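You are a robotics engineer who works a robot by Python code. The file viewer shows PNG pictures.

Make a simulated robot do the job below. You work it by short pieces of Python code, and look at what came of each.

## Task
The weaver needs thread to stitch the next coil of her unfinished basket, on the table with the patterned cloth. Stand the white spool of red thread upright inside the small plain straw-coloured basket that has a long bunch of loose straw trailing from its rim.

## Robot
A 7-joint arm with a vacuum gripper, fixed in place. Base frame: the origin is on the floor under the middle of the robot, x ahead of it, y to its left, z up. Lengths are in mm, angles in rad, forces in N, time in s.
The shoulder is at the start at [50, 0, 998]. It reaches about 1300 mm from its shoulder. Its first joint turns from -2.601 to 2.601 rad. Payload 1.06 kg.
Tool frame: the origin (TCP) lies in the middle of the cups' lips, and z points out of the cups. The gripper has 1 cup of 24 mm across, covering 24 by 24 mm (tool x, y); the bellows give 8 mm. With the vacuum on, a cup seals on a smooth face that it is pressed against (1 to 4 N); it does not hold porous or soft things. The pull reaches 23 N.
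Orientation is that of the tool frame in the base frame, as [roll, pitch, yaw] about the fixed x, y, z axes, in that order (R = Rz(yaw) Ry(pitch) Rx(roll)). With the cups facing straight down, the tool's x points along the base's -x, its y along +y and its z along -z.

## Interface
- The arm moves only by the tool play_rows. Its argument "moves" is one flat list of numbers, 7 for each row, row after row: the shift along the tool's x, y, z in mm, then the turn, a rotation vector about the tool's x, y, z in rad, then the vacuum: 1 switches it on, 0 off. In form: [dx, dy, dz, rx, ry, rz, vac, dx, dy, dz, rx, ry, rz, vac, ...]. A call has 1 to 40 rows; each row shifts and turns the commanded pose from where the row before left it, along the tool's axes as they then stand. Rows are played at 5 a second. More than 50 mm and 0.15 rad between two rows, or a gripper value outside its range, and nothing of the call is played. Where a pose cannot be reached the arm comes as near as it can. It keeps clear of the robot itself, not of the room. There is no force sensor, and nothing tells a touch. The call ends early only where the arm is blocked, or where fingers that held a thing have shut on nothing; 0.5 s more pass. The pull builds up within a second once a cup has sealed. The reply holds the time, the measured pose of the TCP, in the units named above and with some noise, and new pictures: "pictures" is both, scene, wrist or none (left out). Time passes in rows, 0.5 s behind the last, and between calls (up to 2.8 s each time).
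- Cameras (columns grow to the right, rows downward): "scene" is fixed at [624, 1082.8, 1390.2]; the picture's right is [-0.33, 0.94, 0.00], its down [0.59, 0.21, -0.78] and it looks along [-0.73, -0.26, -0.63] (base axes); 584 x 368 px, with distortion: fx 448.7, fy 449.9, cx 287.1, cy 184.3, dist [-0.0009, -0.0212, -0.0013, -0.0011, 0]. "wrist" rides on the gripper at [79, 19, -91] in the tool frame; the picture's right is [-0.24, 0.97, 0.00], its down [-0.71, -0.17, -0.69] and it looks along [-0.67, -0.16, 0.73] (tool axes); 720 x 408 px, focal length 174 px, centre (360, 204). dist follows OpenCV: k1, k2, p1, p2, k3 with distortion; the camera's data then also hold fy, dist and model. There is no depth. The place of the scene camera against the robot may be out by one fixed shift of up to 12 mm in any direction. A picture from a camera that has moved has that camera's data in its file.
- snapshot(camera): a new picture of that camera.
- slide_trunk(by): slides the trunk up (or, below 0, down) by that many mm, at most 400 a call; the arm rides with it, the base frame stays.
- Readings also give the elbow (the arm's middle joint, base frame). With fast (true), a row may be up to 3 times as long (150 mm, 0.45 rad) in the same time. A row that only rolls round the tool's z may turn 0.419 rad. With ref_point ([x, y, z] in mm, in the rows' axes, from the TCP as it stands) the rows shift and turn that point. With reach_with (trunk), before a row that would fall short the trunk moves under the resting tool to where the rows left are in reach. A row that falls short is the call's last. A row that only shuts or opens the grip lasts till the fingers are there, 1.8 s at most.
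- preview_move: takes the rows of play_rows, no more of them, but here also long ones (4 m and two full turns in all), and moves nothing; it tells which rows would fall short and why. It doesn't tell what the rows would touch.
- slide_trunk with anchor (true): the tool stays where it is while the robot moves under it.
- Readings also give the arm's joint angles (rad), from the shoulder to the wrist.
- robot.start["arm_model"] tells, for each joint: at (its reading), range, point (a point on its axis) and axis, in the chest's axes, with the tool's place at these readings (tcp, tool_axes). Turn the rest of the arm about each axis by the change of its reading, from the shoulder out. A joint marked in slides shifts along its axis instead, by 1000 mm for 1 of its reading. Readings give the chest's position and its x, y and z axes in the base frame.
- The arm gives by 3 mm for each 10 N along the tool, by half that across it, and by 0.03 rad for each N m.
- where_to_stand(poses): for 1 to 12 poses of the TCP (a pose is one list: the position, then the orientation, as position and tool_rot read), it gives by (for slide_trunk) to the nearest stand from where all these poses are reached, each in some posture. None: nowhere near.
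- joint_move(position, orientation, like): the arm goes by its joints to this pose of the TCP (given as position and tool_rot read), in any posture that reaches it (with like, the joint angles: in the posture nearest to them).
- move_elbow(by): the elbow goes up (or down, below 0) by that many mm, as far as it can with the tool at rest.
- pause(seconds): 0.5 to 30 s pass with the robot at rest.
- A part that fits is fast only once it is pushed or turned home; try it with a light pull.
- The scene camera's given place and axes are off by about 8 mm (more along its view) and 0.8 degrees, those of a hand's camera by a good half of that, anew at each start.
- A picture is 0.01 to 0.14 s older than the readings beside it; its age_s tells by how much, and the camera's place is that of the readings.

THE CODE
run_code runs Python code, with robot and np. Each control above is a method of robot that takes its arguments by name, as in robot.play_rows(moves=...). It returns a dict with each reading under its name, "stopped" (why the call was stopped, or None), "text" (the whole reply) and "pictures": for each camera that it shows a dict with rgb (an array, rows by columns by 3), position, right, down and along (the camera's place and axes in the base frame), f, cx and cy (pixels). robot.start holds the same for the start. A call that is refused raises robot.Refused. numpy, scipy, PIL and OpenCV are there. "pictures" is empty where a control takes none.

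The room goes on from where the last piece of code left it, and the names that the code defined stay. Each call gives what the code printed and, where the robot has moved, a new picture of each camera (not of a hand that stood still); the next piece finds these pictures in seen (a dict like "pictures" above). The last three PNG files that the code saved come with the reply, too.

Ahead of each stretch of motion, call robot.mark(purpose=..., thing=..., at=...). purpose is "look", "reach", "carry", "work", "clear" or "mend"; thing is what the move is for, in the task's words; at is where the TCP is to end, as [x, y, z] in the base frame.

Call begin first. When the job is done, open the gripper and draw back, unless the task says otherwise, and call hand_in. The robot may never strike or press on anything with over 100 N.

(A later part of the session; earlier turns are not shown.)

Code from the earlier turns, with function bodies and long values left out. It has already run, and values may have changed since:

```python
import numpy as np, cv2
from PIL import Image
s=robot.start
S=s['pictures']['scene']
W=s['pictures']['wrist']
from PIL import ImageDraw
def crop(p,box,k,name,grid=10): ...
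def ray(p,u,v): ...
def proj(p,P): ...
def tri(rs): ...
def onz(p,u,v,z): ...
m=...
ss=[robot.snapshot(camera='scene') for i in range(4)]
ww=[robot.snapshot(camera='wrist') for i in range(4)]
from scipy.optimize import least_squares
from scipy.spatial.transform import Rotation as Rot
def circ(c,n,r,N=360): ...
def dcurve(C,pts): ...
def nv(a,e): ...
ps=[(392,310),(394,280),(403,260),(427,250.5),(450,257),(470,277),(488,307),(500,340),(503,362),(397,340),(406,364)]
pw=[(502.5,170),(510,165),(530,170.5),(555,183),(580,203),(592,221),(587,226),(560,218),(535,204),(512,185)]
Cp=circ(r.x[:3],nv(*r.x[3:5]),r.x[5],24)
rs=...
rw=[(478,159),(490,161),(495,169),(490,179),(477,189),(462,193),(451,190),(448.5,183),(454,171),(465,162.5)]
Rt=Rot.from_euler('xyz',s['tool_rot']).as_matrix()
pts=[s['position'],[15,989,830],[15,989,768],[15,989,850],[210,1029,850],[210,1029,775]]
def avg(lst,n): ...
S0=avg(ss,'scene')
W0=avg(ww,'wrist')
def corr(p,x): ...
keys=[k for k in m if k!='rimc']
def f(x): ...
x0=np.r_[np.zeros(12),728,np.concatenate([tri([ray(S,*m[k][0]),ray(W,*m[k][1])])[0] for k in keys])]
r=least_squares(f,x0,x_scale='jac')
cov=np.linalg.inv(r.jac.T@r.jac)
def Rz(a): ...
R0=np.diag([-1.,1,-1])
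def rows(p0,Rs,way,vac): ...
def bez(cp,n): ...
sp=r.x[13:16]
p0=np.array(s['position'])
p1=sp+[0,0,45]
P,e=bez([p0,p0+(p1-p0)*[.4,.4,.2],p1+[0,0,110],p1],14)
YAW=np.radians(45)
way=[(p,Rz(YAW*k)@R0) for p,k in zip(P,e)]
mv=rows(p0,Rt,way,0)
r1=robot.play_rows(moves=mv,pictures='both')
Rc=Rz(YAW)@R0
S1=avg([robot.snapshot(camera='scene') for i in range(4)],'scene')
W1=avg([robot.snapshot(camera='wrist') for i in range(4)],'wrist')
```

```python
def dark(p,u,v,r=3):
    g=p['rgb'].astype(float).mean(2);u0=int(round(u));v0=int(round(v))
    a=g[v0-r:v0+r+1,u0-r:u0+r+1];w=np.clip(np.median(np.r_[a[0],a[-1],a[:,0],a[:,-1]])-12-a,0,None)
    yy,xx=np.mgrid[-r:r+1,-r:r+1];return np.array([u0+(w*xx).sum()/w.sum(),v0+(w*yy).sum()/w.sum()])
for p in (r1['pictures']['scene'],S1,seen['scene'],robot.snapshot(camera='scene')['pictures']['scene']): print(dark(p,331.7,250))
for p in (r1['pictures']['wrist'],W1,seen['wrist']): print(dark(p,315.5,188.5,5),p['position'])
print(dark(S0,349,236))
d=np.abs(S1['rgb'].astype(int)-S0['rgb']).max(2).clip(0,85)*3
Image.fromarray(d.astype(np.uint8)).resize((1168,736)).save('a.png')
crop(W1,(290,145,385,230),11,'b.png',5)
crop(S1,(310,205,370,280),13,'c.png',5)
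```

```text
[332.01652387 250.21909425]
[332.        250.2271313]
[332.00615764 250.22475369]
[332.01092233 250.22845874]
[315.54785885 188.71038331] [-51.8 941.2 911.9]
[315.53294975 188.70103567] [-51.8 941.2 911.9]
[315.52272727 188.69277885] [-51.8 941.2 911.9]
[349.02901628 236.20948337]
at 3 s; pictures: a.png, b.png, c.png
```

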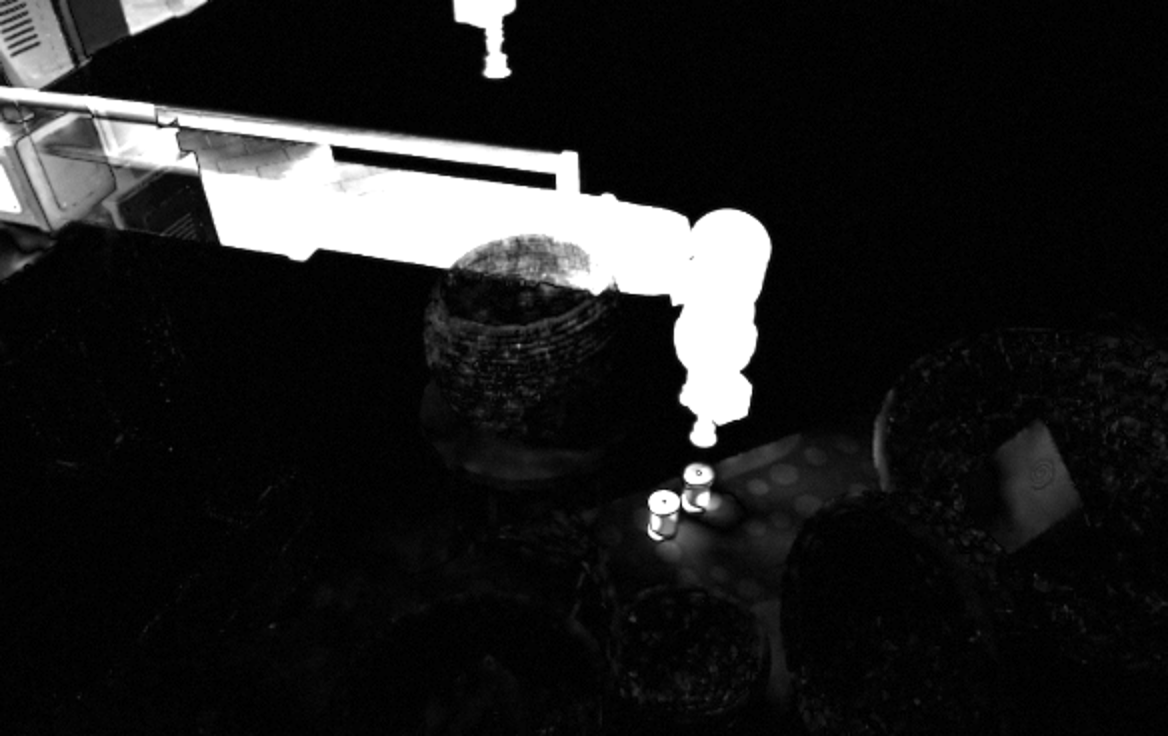

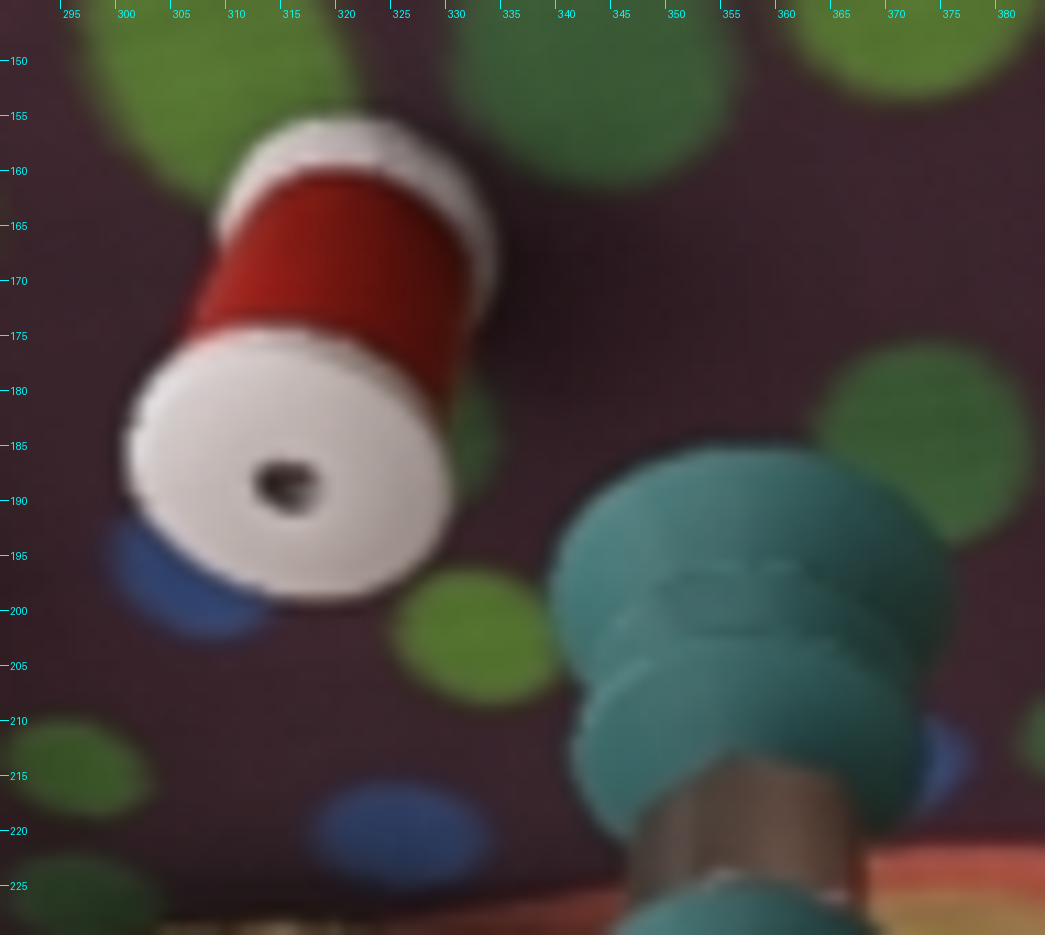

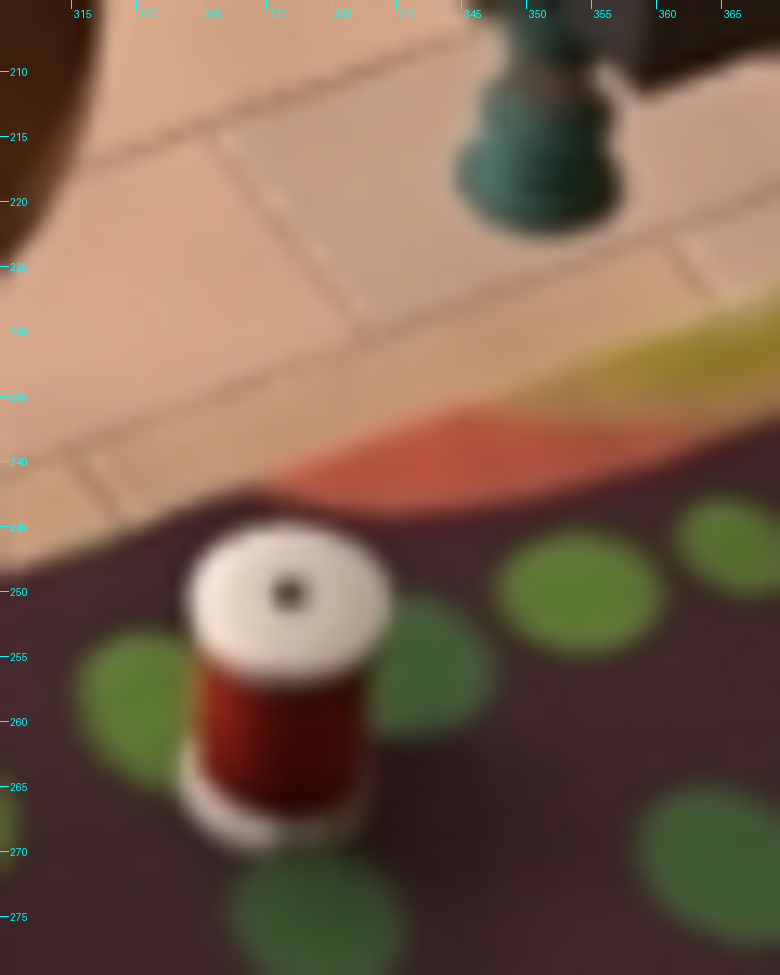

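```python
from scipy import ndimage as ndi
xb=r.x.copy()
def ortho(p,z,x0,x1,y0,y1,res=.5):
    X,Y=np.meshgrid(np.arange(x0,x1,res),np.arange(y0,y1,res))
    uv=proj(p,np.stack([X,Y,np.full_like(X,z)],-1)).astype(np.float32)
    return cv2.remap(p['rgb'],uv[...,0],uv[...,1],cv2.INTER_CUBIC),X,Y
def dotc(p,c,z):
    im,X,Y=ortho(p,z,c[0]-26,c[0]+26,c[1]-26,c[1]+26)
    im=im.astype(float);g=im[...,1]; n=g.shape[0]//2
    fg=np.median(g[n-5:n+5,n-5:n+5]);bg=np.percentile(g,25)
    L,_=ndi.label(g>(fg+bg)/2);M=L==L[n,n]
    if L[n,n]==0 or M[0].any() or M[-1].any() or M[:,0].any() or M[:,-1].any(): return None
    return proj(p,[X[M].mean(),Y[M].mean(),z]),M.sum()/4
Sx=corr(S0,xb[:6]);zt=xb[12]
dots=[(322.7,259.4),(304.3,267.3),(333.8,275.2),(323.6,287.4),(359.3,286.6),(374.1,293.8),(365.5,271.1),(377.1,263.1),(389.4,259.3),(366,246.6),(378.3,243),(391.5,236.6),(407,228),(354.2,250),(423.5,222)]
views=[('S',S0),('S',S1),('W0',W0),('W1',W1)]
obs={}
for i,dd in enumerate(dots):
    c=onz(Sx,*dd,zt);o={}
    for n,p in views:
        q=dotc(corr(p,xb[:6] if n=='S' else xb[6:12]),c,zt)
        if q is not None and n not in o:o[n]=q
    print(i,c.round(0),{n:(v[0].round(1).tolist(),v[1]) for n,v in o.items()})
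    am=np.median([v[1] for v in o.values()])
    o={n:v[0] for n,v in o.items() if abs(v[1]/am-1)<.15}
    if len(o)>1: obs['d%d'%i]=(c,o)
obs['sp0']=(sp,{'S':dark(S0,349,236),'W0':dark(W0,468.8,108.1)})
obs['sp1']=(onz(Sx,332,250.2,775),{'S':dark(S1,332,250),'W1':np.array([315.8,188.8])})
tc=[(np.array(s['position']),(248,35.6)),(np.array(r1['position']),(351.1,218.2))]
def ba(obs,Ws,tc):
    ks=list(obs);wn=list(Ws);o0=13+6*len(wn)
    def cams(x):
        C={'S':corr(S0,x[:6])}
        for i,n in enumerate(wn): C[n]=corr(Ws[n],x[6:12]+x[13+6*i:19+6*i])
        return C
    def f(x):
        C=cams(x);r=[]
        for k,p in zip(ks,x[o0:].reshape(-1,3)):
            for n,uv in obs[k][1].items(): r+=list((proj(C[n],p)-uv)/.25)
            if k[0]=='d': r.append((p[2]-x[12])/.2)
        for p,uv in tc: r+=list((proj(C['S'],p)-uv)/.5)
        r+=list((proj(corr(W,x[6:12]),s['position'])-[357.8,199.6])/.7)
        r+=list(x[:3]/[7,7,9])+list(x[3:6]/.009)+list(x[6:9]/[2.5,2.5,4])+list(x[9:12]/.005)
        r+=list((x[13:o0].reshape(-1,6)/[.4,.4,.4,.0015,.0015,.0015]).ravel())
        return np.array(r)
    x0=np.r_[xb[:13],np.zeros(6*len(wn)),np.concatenate([obs[k][0] for k in ks])]
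    q=least_squares(f,x0,x_scale='jac',loss='soft_l1');sd=np.sqrt(np.diag(np.linalg.inv(q.jac.T@q.jac)))
    np.set_printoptions(suppress=True)
    print('cost',q.cost,len(q.fun),'max',np.abs(q.fun).max());print(q.x[:13].round(3));print(sd[:13].round(3))
    Pn=dict(zip(ks,q.x[o0:].reshape(-1,3)))
    for k,d in zip(ks,sd[o0:].reshape(-1,3)):
        if k[0]!='d':print(k,Pn[k].round(1),d.round(1))
    return q.x,Pn,cams(q.x)
x2,Pn,C=ba(obs,{'W0':W0,'W1':W1},tc)
for p,uv in tc: print(proj(C['S'],p),uv)
def over(p,box,k,curves,name):
    im=Image.fromarray(p['rgb']).crop(box).resize(((box[2]-box[0])*k,(box[3]-box[1])*k),Image.BICUBIC);d=ImageDraw.Draw(im)
    for c in curves:
        uv=(proj(p,c)-box[:2]+.5)*k
        for u,v in uv:d.ellipse([u-1,v-1,u+1,v+1],fill='cyan')
    im.save(name)
Z=np.array([0,0,1.]);q=Pn['sp1']
cv_=[circ(q,Z,14.5,60),circ(np.r_[q[:2],x2[12]],Z,14.5,60),circ(np.array(r1['position']),Z,12,60)]
over(C['W1'],(290,145,385,230),11,cv_,'a.png');over(corr(S1,x2[:6]),(310,205,370,280),13,cv_,'b.png')
```

```text
0 [ 53. 940. 733.] {'S': ([322.6, 259.3], np.float64(640.25)), 'W0': ([441.3, 122.9], np.float64(663.75))}
1 [ 83. 913. 733.] {'W0': ([429.6, 137.0], np.float64(542.25)), 'W1': ([276.9, 160.7], np.float64(519.0))}
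2 [ 83. 971. 733.] {'S': ([334.0, 275.2], np.float64(524.0)), 'W0': ([452.8, 131.9], np.float64(532.75))}
3 [117. 961. 733.] {'S': ([323.7, 287.3], np.float64(292.5)), 'W0': ([447.1, 144.8], np.float64(309.25))}
4 [  94. 1022.  733.] {'S': ([359.3, 286.5], np.float64(234.0)), 'W0': ([472.7, 131.4], np.float64(249.5))}
5 [ 101. 1051.  733.] {'S': ([374.0, 293.8], np.float64(358.5)), 'W0': ([483.9, 131.5], np.float64(370.75))}
6 [  54. 1025.  733.] {'S': ([365.6, 271.1], np.float64(562.75))}
7 [  27. 1042.  733.] {'S': ([377.2, 263.1], np.float64(383.75)), 'W0': ([487.9, 101.5], np.float64(392.75)), 'W1': ([397.7, 176.2], np.float64(388.25))}
8 [  10. 1063.  733.] {'S': ([389.6, 259.4], np.float64(364.75)), 'W0': ([500.0, 90.8], np.float64(371.0)), 'W1': ([420.7, 173.9], np.float64(366.0))}
9 [  -8. 1013.  733.] {'S': ([366.3, 246.4], np.float64(251.75)), 'W0': ([478.0, 87.3], np.float64(250.25)), 'W1': ([398.4, 139.8], np.float64(249.75))}
10 [ -26. 1035.  733.] {'S': ([378.4, 243.0], np.float64(396.25)), 'W0': ([490.5, 75.5], np.float64(406.25)), 'W1': ([425.8, 136.3], np.float64(395.25))}
11 [ -53. 1057.  733.] {'S': ([391.5, 236.5], np.float64(744.5)), 'W0': ([506.0, 56.4], np.float64(742.75)), 'W1': ([462.9, 124.5], np.float64(730.5))}
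12 [ -89. 1083.  733.] {'S': ([407.1, 227.7], np.float64(528.75)), 'W0': ([528.4, 27.8], np.float64(530.25)), 'W1': ([516.3, 106.3], np.float64(520.0))}
13 [  8. 993. 733.] {'S': ([354.1, 250.1], np.float64(455.25)), 'W1': ([372.6, 143.2], np.float64(442.25))}
14 [-119. 1114.  733.] {'S': ([422.6, 221.1], np.float64(661.75)), 'W1': ([571.8, 91.2], np.float64(655.0))}
cost 5.896165574860859 120 max 1.666454032257032
[-11.665  -5.771  -7.574  -0.003   0.      0.005   0.472  -0.153   1.801
  -0.005   0.002  -0.003 733.075]
[4.5   4.362 2.582 0.005 0.005 0.003 0.642 0.651 1.27  0.004 0.003 0.003
 1.1  ]
sp0 [ 18.  982.3 775.4] [0.9 0.9 1.1]
sp1 [ 64.1 960.4 775.6] [0.9 0.8 1. ]
[247.8406127   35.58678474] (248, 35.6)
[350.42421621 218.32267014] (351.1, 218.2)
at 3 s; pictures: a.png, b.png
```

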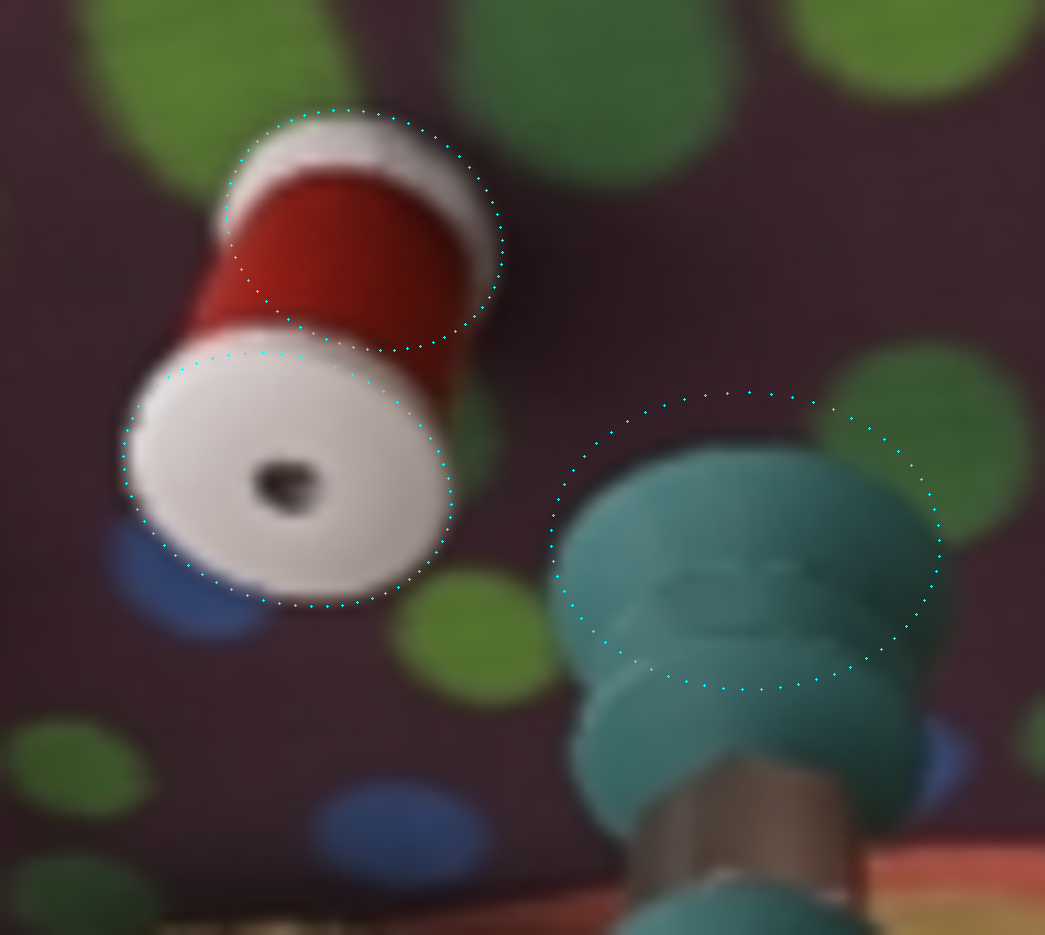

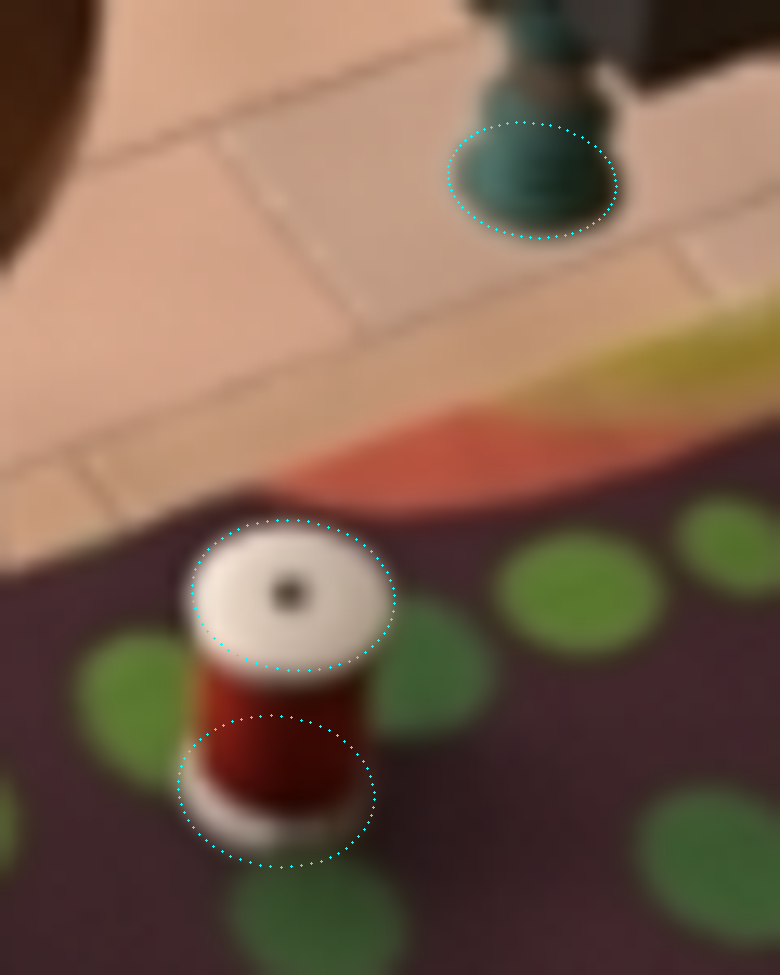

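```python
am=s['arm_model']
def fk(rd,q=None):
    q=rd['joint angles'] if q is None else q
    p=np.array(am['tcp'],float);R=np.array(am['tool_axes']).T
    for i in range(6,-1,-1):
        a=np.array(am['axis'][i]);a=a/np.linalg.norm(a);d=q[i]-am['at'][i]
        if am['slides'][i]: p=p+a*d*1000
        else:
            Q=Rot.from_rotvec(a*d).as_matrix();o=np.array(am['point'][i]);p=o+Q@(p-o);R=Q@R
    Cx=np.array(rd['chest axes']).T
    return np.array(rd['chest position'])+Cx@p,Cx@R
def M(p): return np.stack([p['right'],p['down'],p['along']],1)
for rd,w in ((s,W0),(r1,W1)):
    p,R=fk(rd);print(p.round(1),rd['position'],(M(w).T@(p-w['position'])).round(1),(M(w).T@(rd['position']-w['position'])).round(1))
tcam=M(W0).T@(fk(s,am['at'])[0]-W0['position']);print(tcam)
def tcpw(w): return w['position']+M(w)@tcam
s_pos_read=s['position'];s=dict(s);s['position']=tcpw(W0)
tc=[(tcpw(W0),(248,35.6)),(tcpw(W1),(351.1,218.3))]
x2,Pn,C=ba(obs,{'W0':W0,'W1':W1},tc)
for p,uv in tc: print(p,proj(C['S'],p),uv)
q=Pn['sp1'];print('delta',q-tcpw(W1))
cv_=[circ(q,Z,14.5,60),circ(np.r_[q[:2],x2[12]],Z,14.5,60),circ(tcpw(W1),Z,12,60)]
over(C['W1'],(290,145,385,230),11,cv_,'a.png');over(corr(S1,x2[:6]),(310,205,370,280),13,cv_,'b.png')
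```

```text
[ -68.4  756.4 1108.7] [-67.2, 755.1, 1108.4] [  0.5  -3.3 121.3] [ -0.5  -2.5 122.6]
[ 17.6 982.2 821.5] [15.9, 980.3, 820.1] [ -0.6  -3.3 121.1] [ -1.4  -6.  120.4]
[ -0.93341446  -3.08371874 121.77933744]
cost 4.98826551958656 120 max 1.381265952666673
[ -9.669  -5.117 -10.264  -0.002  -0.002   0.007   0.111  -0.73    2.871
  -0.005   0.003  -0.002 731.77 ]
[4.397 4.303 2.583 0.005 0.005 0.003 0.596 0.632 1.295 0.004 0.003 0.003
 1.118]
sp0 [ 18.3 982.5 774.3] [0.9 0.8 1.1]
sp1 [ 64.5 960.6 774.4] [0.9 0.7 1. ]
[ -68.27204595  754.92912161 1108.54813292] [247.79307577  35.522943  ] (248, 35.6)
[ 18.28467878 982.28458035 821.12380234] [351.0748727  218.46728619] (351.1, 218.3)
delta [ 46.21427703 -21.66223242 -46.75439782]
at 3 s; pictures: a.png, b.png
```

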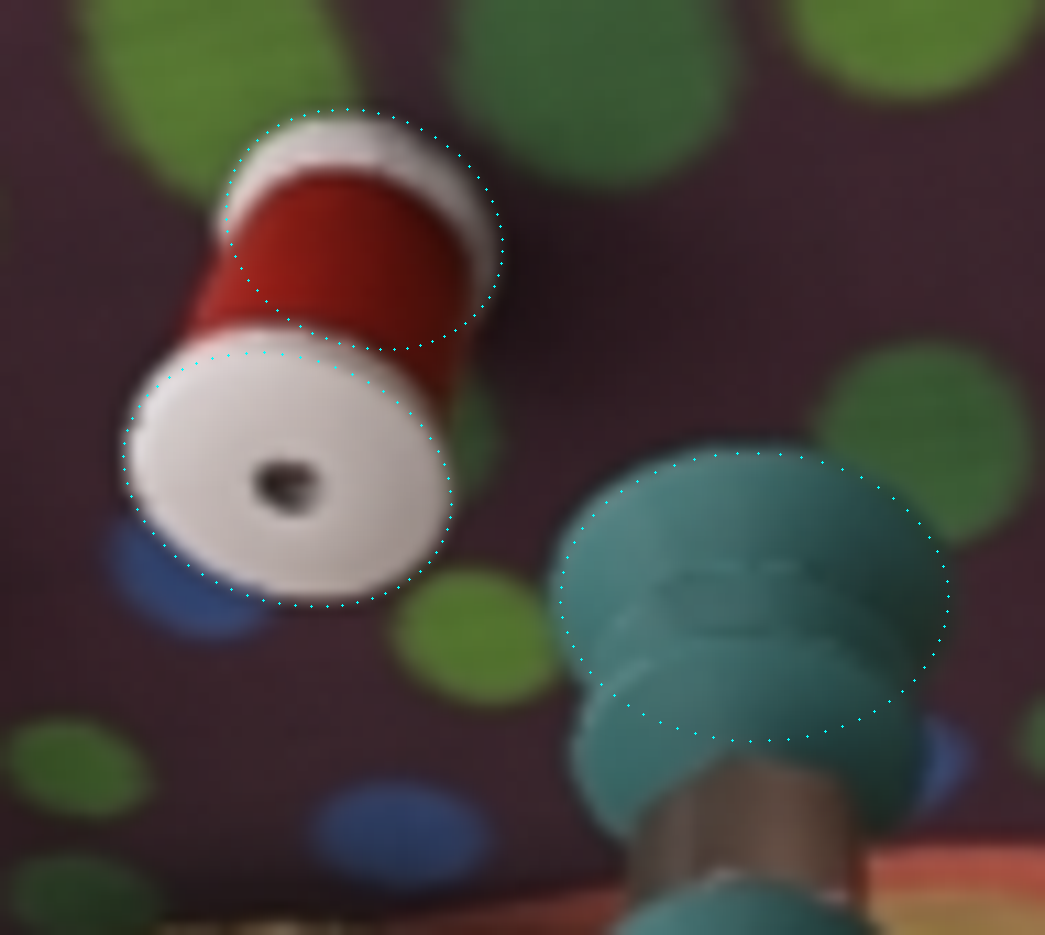

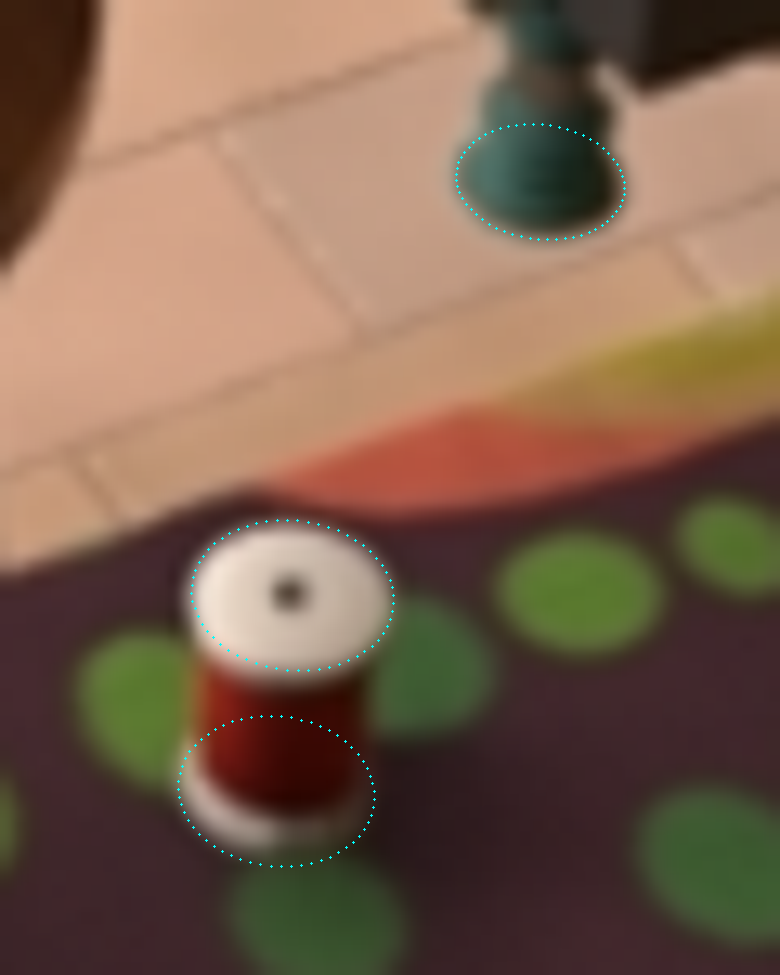

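```python
sp1=Pn['sp1'].copy()
robot.mark(purpose='reach',thing='white spool of red thread',at=[float(v) for v in sp1.round(0)])
p0=tcpw(W1);p1=sp1+[0,0,12]
P,e=bez([p0,p0+(p1-p0)*[.5,.5,.15],p1+[0,0,20],p1],5)
r2=robot.play_rows(moves=rows(p0,Rc,[(p,Rc) for p in P],0),pictures='both');print(r2['text'])
S2=avg([robot.snapshot(camera='scene') for i in range(3)],'scene');W2=avg([robot.snapshot(camera='wrist') for i in range(3)],'wrist')
print(tcpw(W2),fk(r2)[0],p1)
q=sp1
cv_=[circ(q,Z,14.5,60),circ(q,Z,3,20),circ(tcpw(W2),Z,12,60)]
over(corr(W2,x2[6:12]),(320,140,400,230),11,cv_,'a.png');over(corr(S2,x2[:6]),(305,215,360,280),14,cv_,'b.png')
```

```text
time: 4.8
position: [61.8, 958.2, 786.0]
tool_rot: [-3.137, -0.002, -2.359]
joint angles: [-1.559, 1.55, 0.243, 0.237, -0.002, -1.555, 0.775]
elbow: [63.3, 861.8, 979.8]
joints allow a turn about the tool's z of: [2.094, -3.665]
trunk travel left (down, up): [-493.0, 217.0]
chest position: [-0.3, 0.6, 998.5]
chest axes: [[1.0, 0.0, 0.0], [0.0, 1.0, -0.0002], [0.0, 0.0002, 1.0]]
[ 63.89137063 957.47930407 785.96974141] [ 61.46769001 959.21439534 785.56779369] [ 64.49895581 960.62234793 786.36940452]
at 5 s; pictures: scene, wrist, a.png, b.png
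```

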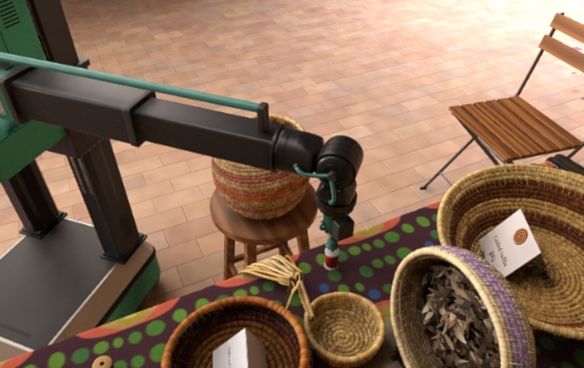

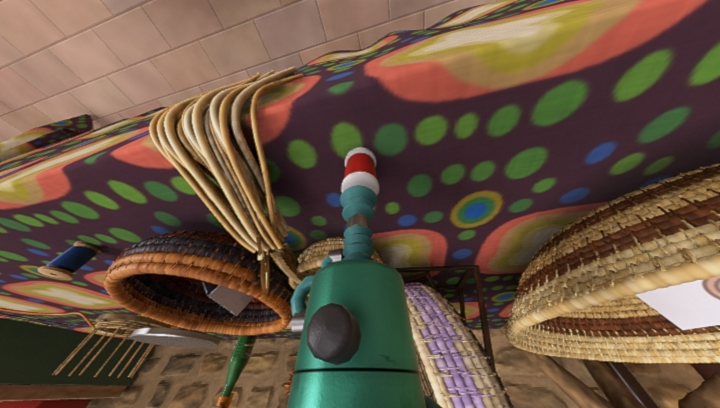

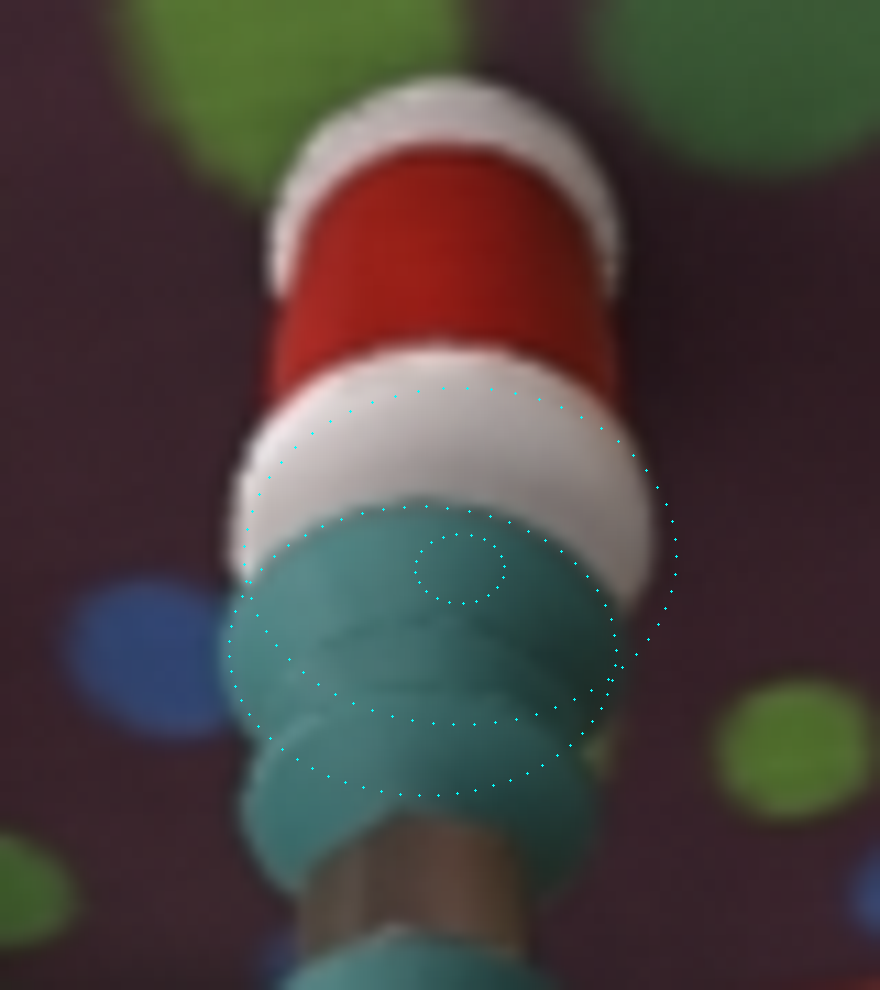

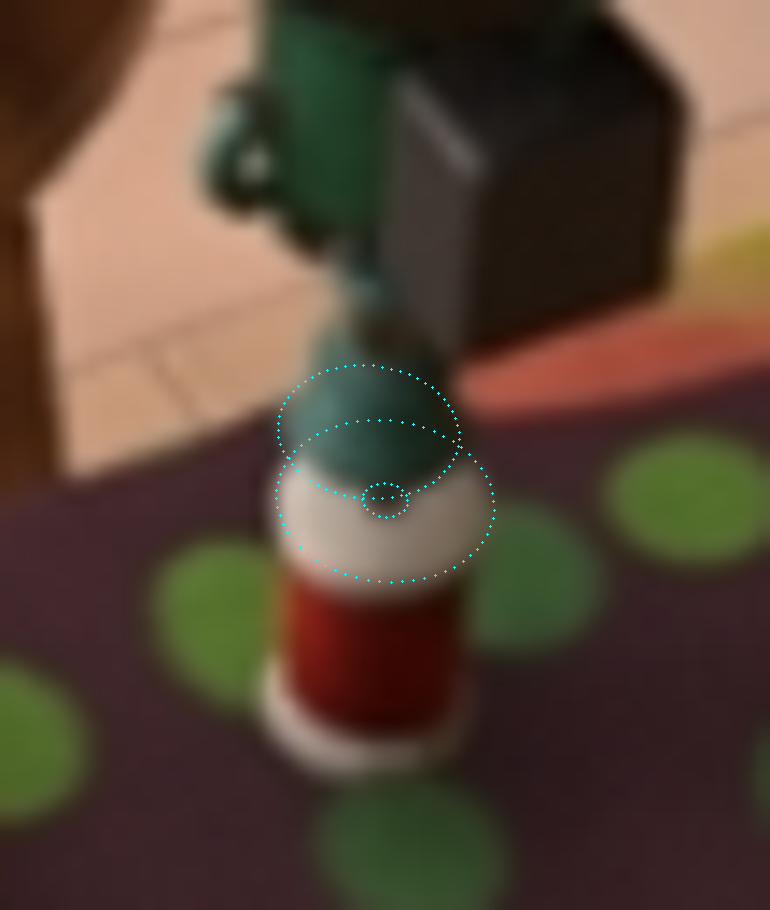

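```python
def adddots(Wn,name,x):
    w=corr(Wn,x[6:12])
    for k in obs:
        if k[0]!='d':continue
        a=dotc(w,Pn[k],x[12]);b=dotc(corr(S0,x[:6]),Pn[k],x[12]) or dotc(corr(W1,x[6:12]),Pn[k],x[12])
        if a is not None and b is not None and abs(a[1]/b[1]-1)<.1: obs[k][1][name]=a[0];print(k,end=' ')
def ba(obs,Ws,tc):
    ks=list(obs);wn=list(Ws);o0=13+6*len(wn)
    def cams(x):
        C={'S':corr(S0,x[:6])};T={}
        for i,n in enumerate(wn):
            w=corr(Ws[n],x[13+6*i:19+6*i]);T[n]=tcpw(w);C[n]=corr(w,x[6:12])
        return C,T
    def f(x):
        C,T=cams(x);r=[]
        for k,p in zip(ks,x[o0:].reshape(-1,3)):
            for n,uv in obs[k][1].items(): r+=list((proj(C[n],p)-uv)/.2)
            if k[0]=='d': r.append((p[2]-x[12])/.2)
        for n,(p,uv) in tc.items():
            if uv is not None: r+=list((proj(C['S'],T[n])-uv)/.4)
            r+=list((T[n]-p)/.8)
        r+=list((proj(corr(W0,x[6:12]),tcpw(W0))-[357.8,199.6])/.5)
        r+=list(x[:3]/[7,7,9])+list(x[3:6]/.009)+list(x[6:9]/[2.5,2.5,4])+list(x[9:12]/.005)
        r+=list((x[13:o0].reshape(-1,6)/[1,1,1,.002,.002,.002]).ravel())
        return np.array(r)
    x0=np.r_[xb[:13],np.zeros(6*len(wn)),np.concatenate([obs[k][0] for k in ks])]
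    q=least_squares(f,x0,x_scale='jac',loss='soft_l1');sd=np.sqrt(np.diag(np.linalg.inv(q.jac.T@q.jac)))
    print('cost',q.cost,len(q.fun),'max',np.abs(q.fun).max());print(q.x[:13].round(3))
    Pn=dict(zip(ks,q.x[o0:].reshape(-1,3)))
    for k,d in zip(ks,sd[o0:].reshape(-1,3)):
        if k[0]!='d':print(k,Pn[k].round(1),d.round(1))
    return (q.x,Pn)+cams(q.x)
adddots(W2,'W2',x2)
def pm(rd): return (np.array(rd['position'])+fk(rd)[0])/2
tc={'W0':(pm(robot.start),(248,35.6)),'W1':(pm(r1),(351.1,218.3)),'W2':(pm(r2),None)}
Ws={'W0':W0,'W1':W1,'W2':W2}
x3,Pn,C,T=ba(obs,Ws,tc);print(T);q=Pn['sp1'];print('delta',q-T['W2'],'moved',T['W2']-T['W1'],p1-p0)
cv_=[circ(q,Z,14.3,60),circ(q-[0,0,3.5],Z,14.3,60),circ(T['W2'],Z,12,60)]
over(C['W2'],(320,140,400,230),11,cv_,'a.png');over(corr(S2,x3[:6]),(305,215,360,280),14,cv_,'b.png')
```

```text
d1 d4 d5 d7 d8 d9 d10 d11 d12 d13 cost 9.414155247500911 155 max 1.2929733629335605
[ -8.685  -6.041  -8.43   -0.003  -0.003   0.008   0.258  -0.561   3.387
  -0.004   0.002  -0.004 731.26 ]
sp0 [ 17.6 982.  773.9] [0.9 0.8 1. ]
sp1 [ 63.6 960.1 774. ] [0.9 0.7 0.9]
{'W0': array([ -68.01450166,  755.57550324, 1108.51097305]), 'W1': array([ 17.33870585, 981.68363722, 820.69564181]), 'W2': array([ 62.66822369, 958.22913086, 785.98597958])}
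delta [  0.92031861   1.9063849  -12.03101296] moved [ 45.32951784 -23.45450637 -34.70966223] [ 46.21427703 -21.66223242 -34.75439782]
at 5 s; pictures: a.png, b.png
```

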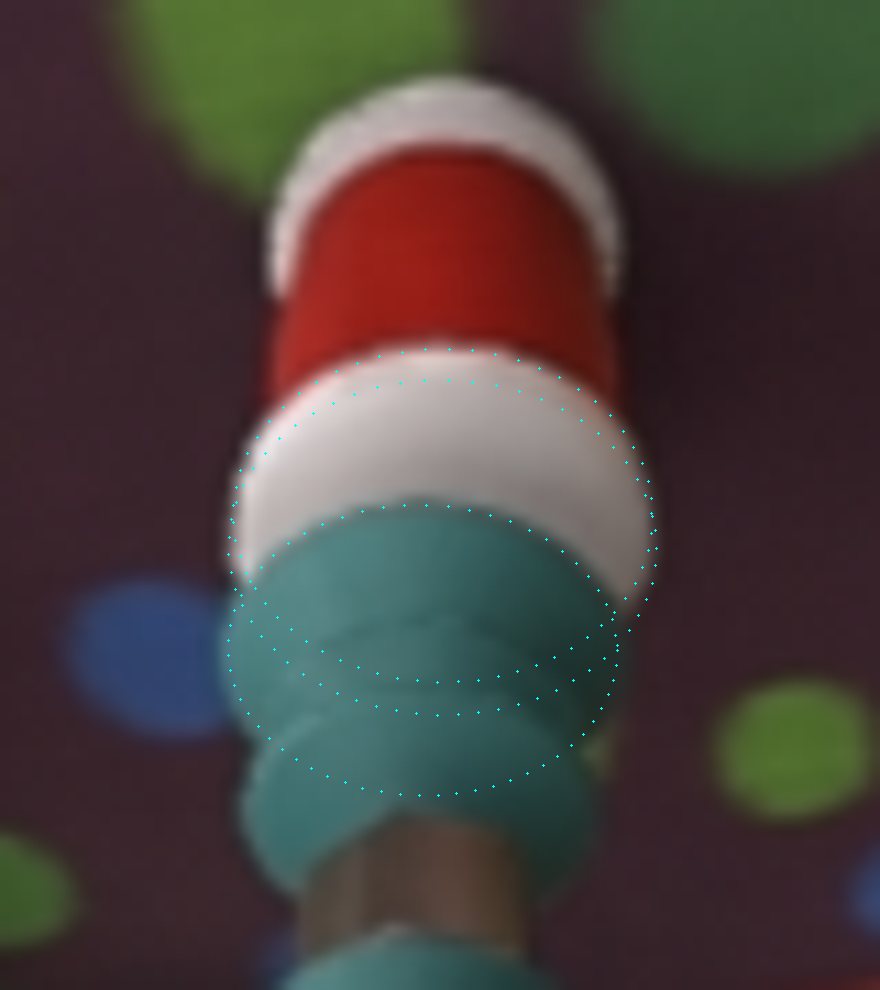

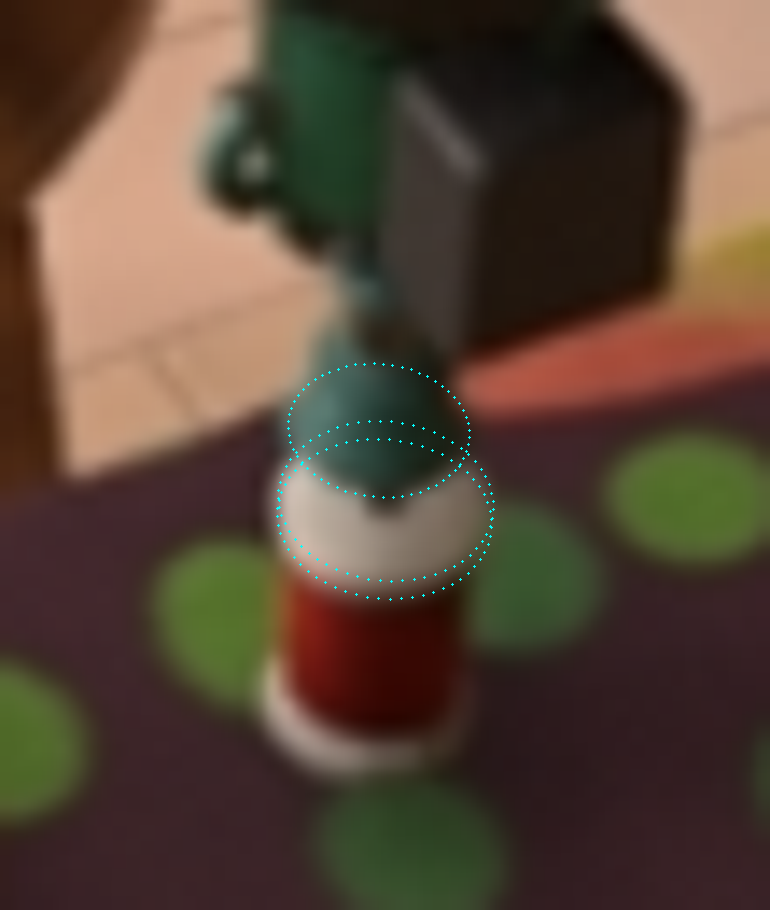

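```python
p0=T['W2'].copy()
way=[p0+d for d in ([.7,1.4,-6],[.7,1.4,-11.5],[.7,1.4,-15],[.7,1.4,-16],[.7,1.4,-16],[.7,1.4,-16])]
r3=robot.play_rows(moves=rows(p0,Rc,[(p,Rc) for p in way],[0,0,1,1,1,1]),pictures='both');print(r3['text'])
cmd=way[-1]
S3=avg([robot.snapshot(camera='scene') for i in range(3)],'scene');W3=avg([robot.snapshot(camera='wrist') for i in range(3)],'wrist')
print(tcpw(W3),fk(r3)[0],cmd)
crop(W3,(320,140,400,230),11,'a.png',5);crop(S3,(305,215,360,280),14,'b.png',5)
im,X,Y=ortho(C['S'],739,125,290,940,1105,.2);Image.fromarray(im).save('c.png')
```

```text
time: 6.1
position: [62.4, 959.2, 770.8]
tool_rot: [-3.141, 0.0, -2.358]
joint angles: [-1.559, 1.534, 0.243, 0.237, -0.002, -1.534, 0.775]
elbow: [62.1, 859.3, 967.6]
joints allow a turn about the tool's z of: [2.094, -3.665]
trunk travel left (down, up): [-493.0, 217.0]
chest position: [-0.3, 0.2, 998.5]
chest axes: [[1.0, -0.0001, 0.0001], [0.0001, 1.0, 0.0002], [-0.0001, -0.0002, 1.0]]
[ 62.37418545 958.97076966 769.78420831] [ 61.59187405 959.4210189  770.60016244] [ 63.36822369 959.62913086 769.98597958]
at 6 s; pictures: scene, wrist, a.png, b.png, c.png
```

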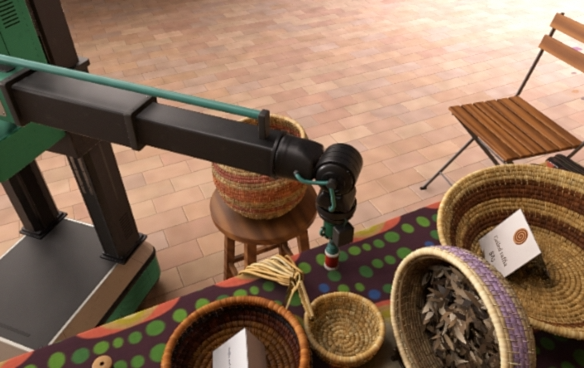

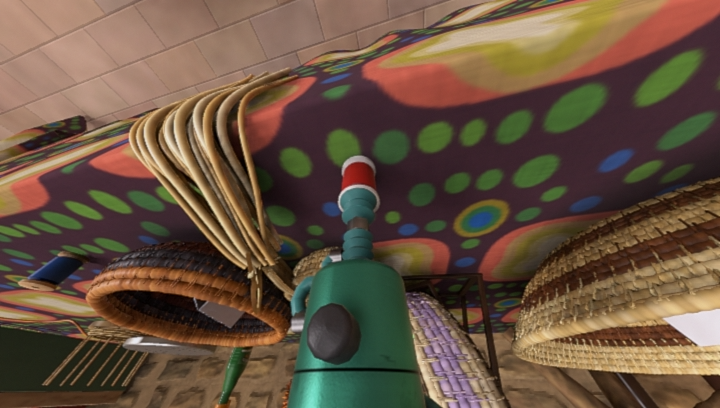

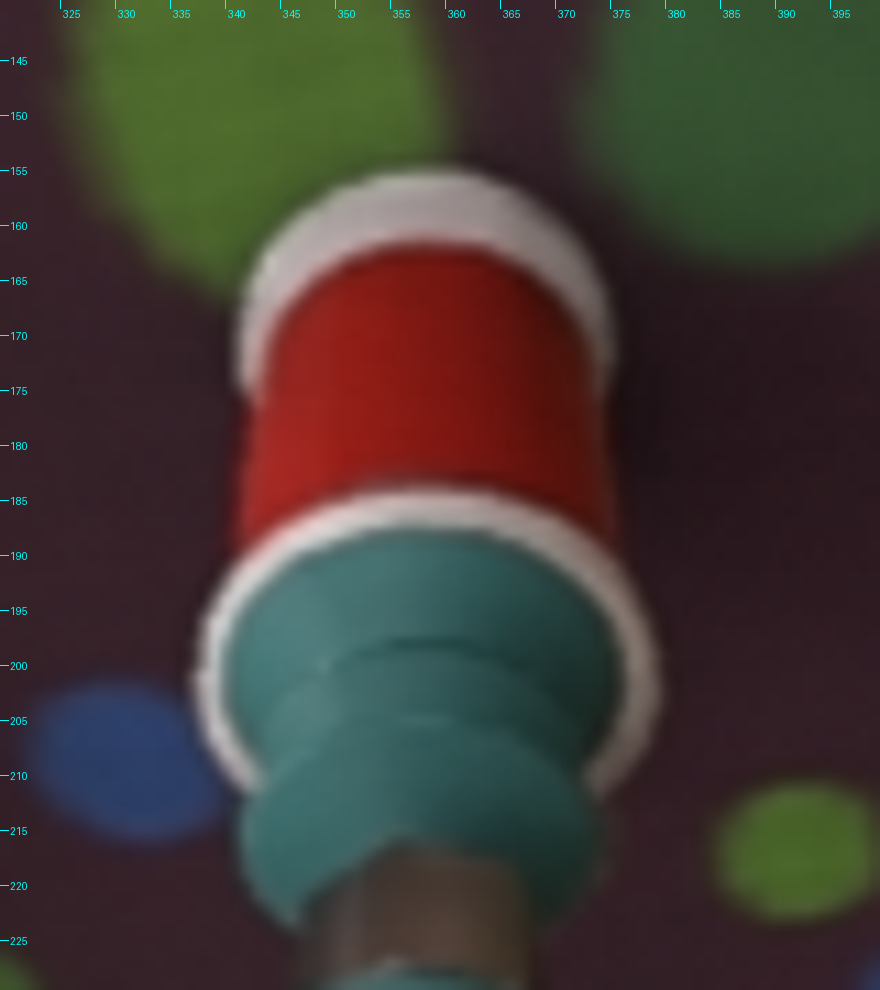

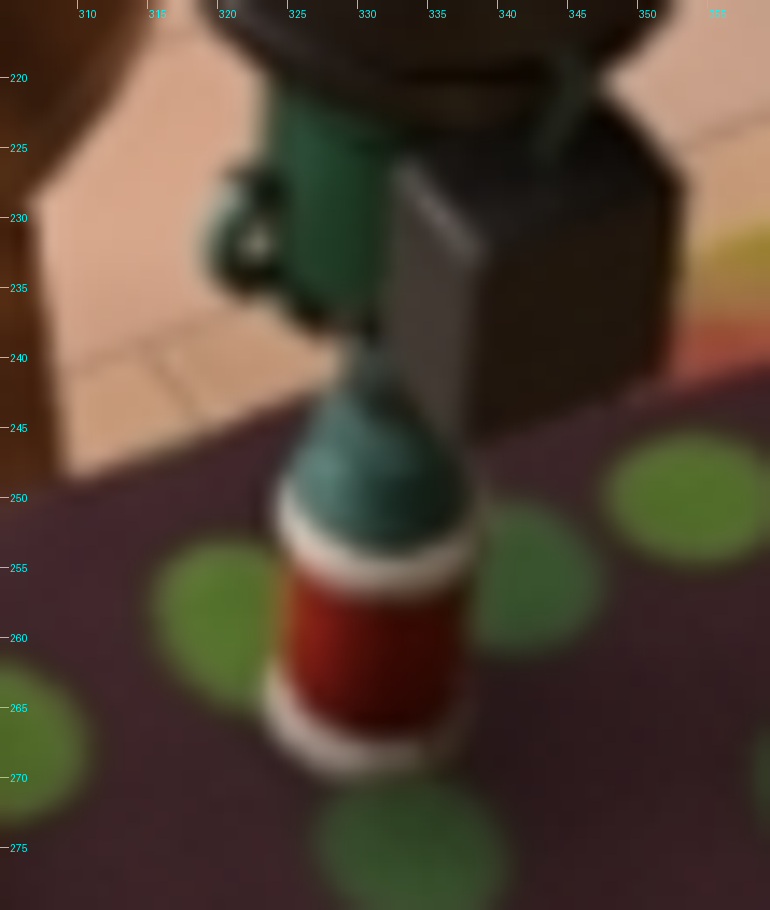

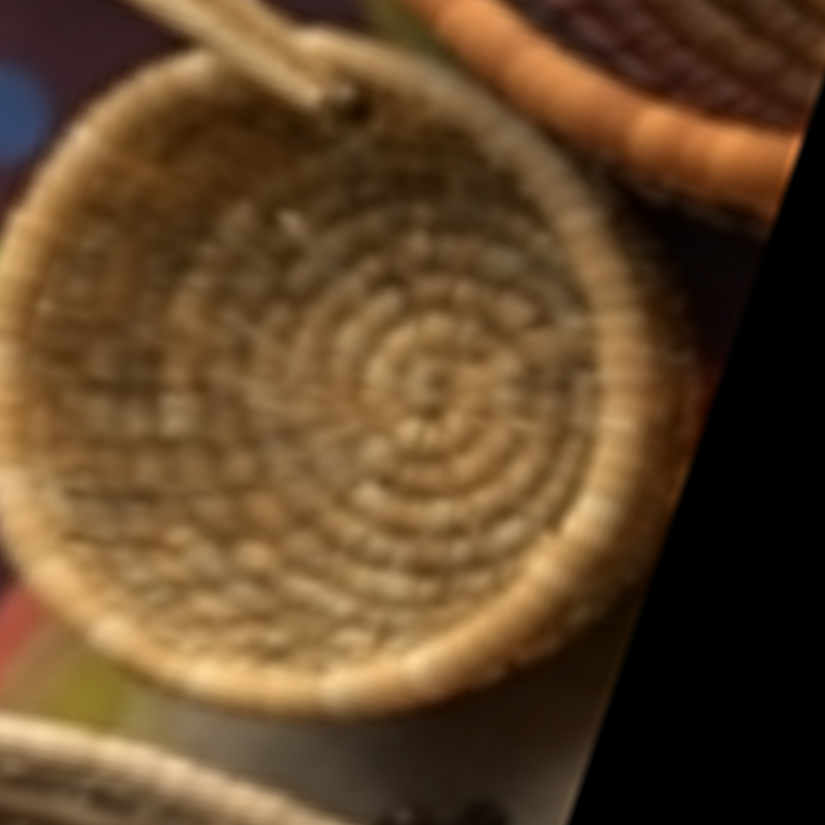

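```python
def f(x):
    c=circ(x[:3],Z,x[3]);return np.r_[dcurve(proj(C['S'],c),rs),dcurve(proj(C['W0'],c),rw)]
rr=least_squares(f,[210,1020,775,60]);print('rim',rr.x.round(1))
def f(x):
    c=circ(x[:3],nv(x[3],x[4]),x[5]);return np.r_[dcurve(proj(C['S'],c),ps),dcurve(proj(C['W0'],c),pw)]
rp=least_squares(f,[238,1150,860,-.94,0.18,110]);print('purple',rp.x.round(2))
robot.mark(purpose='carry',thing='white spool of red thread',at=[210.,1018.,781.])
way=[cmd+[0,0,d] for d in (4,15,31,45,50)]
r4=robot.play_rows(moves=rows(cmd,Rc,[(p,Rc) for p in way],1),pictures='both');print(r4['text']);cmd=way[-1]
S4=avg([robot.snapshot(camera='scene') for i in range(3)],'scene');W4=avg([robot.snapshot(camera='wrist') for i in range(3)],'wrist')
crop(W4,(320,140,400,230),11,'a.png',5);crop(S4,(280,190,420,368),6,'b.png',10)
```

```text
rim [ 211.1 1018.9  777.5   60.3]
purple [ 233.67 1150.55  854.26   -0.93    0.2   111.3 ]
time: 7.5
position: [62.2, 959.2, 820.1]
tool_rot: [-3.141, -0.002, -2.358]
joint angles: [-1.559, 1.585, 0.243, 0.237, 0.0, -1.585, 0.775]
elbow: [62.3, 857.1, 1012.4]
joints allow a turn about the tool's z of: [2.094, -3.665]
trunk travel left (down, up): [-493.0, 217.0]
chest position: [-0.3, 0.5, 998.5]
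chest axes: [[1.0, 0.0, 0.0001], [0.0, 1.0, -0.0001], [-0.0001, 0.0001, 1.0]]
at 8 s; pictures: scene, wrist, a.png, b.png
```

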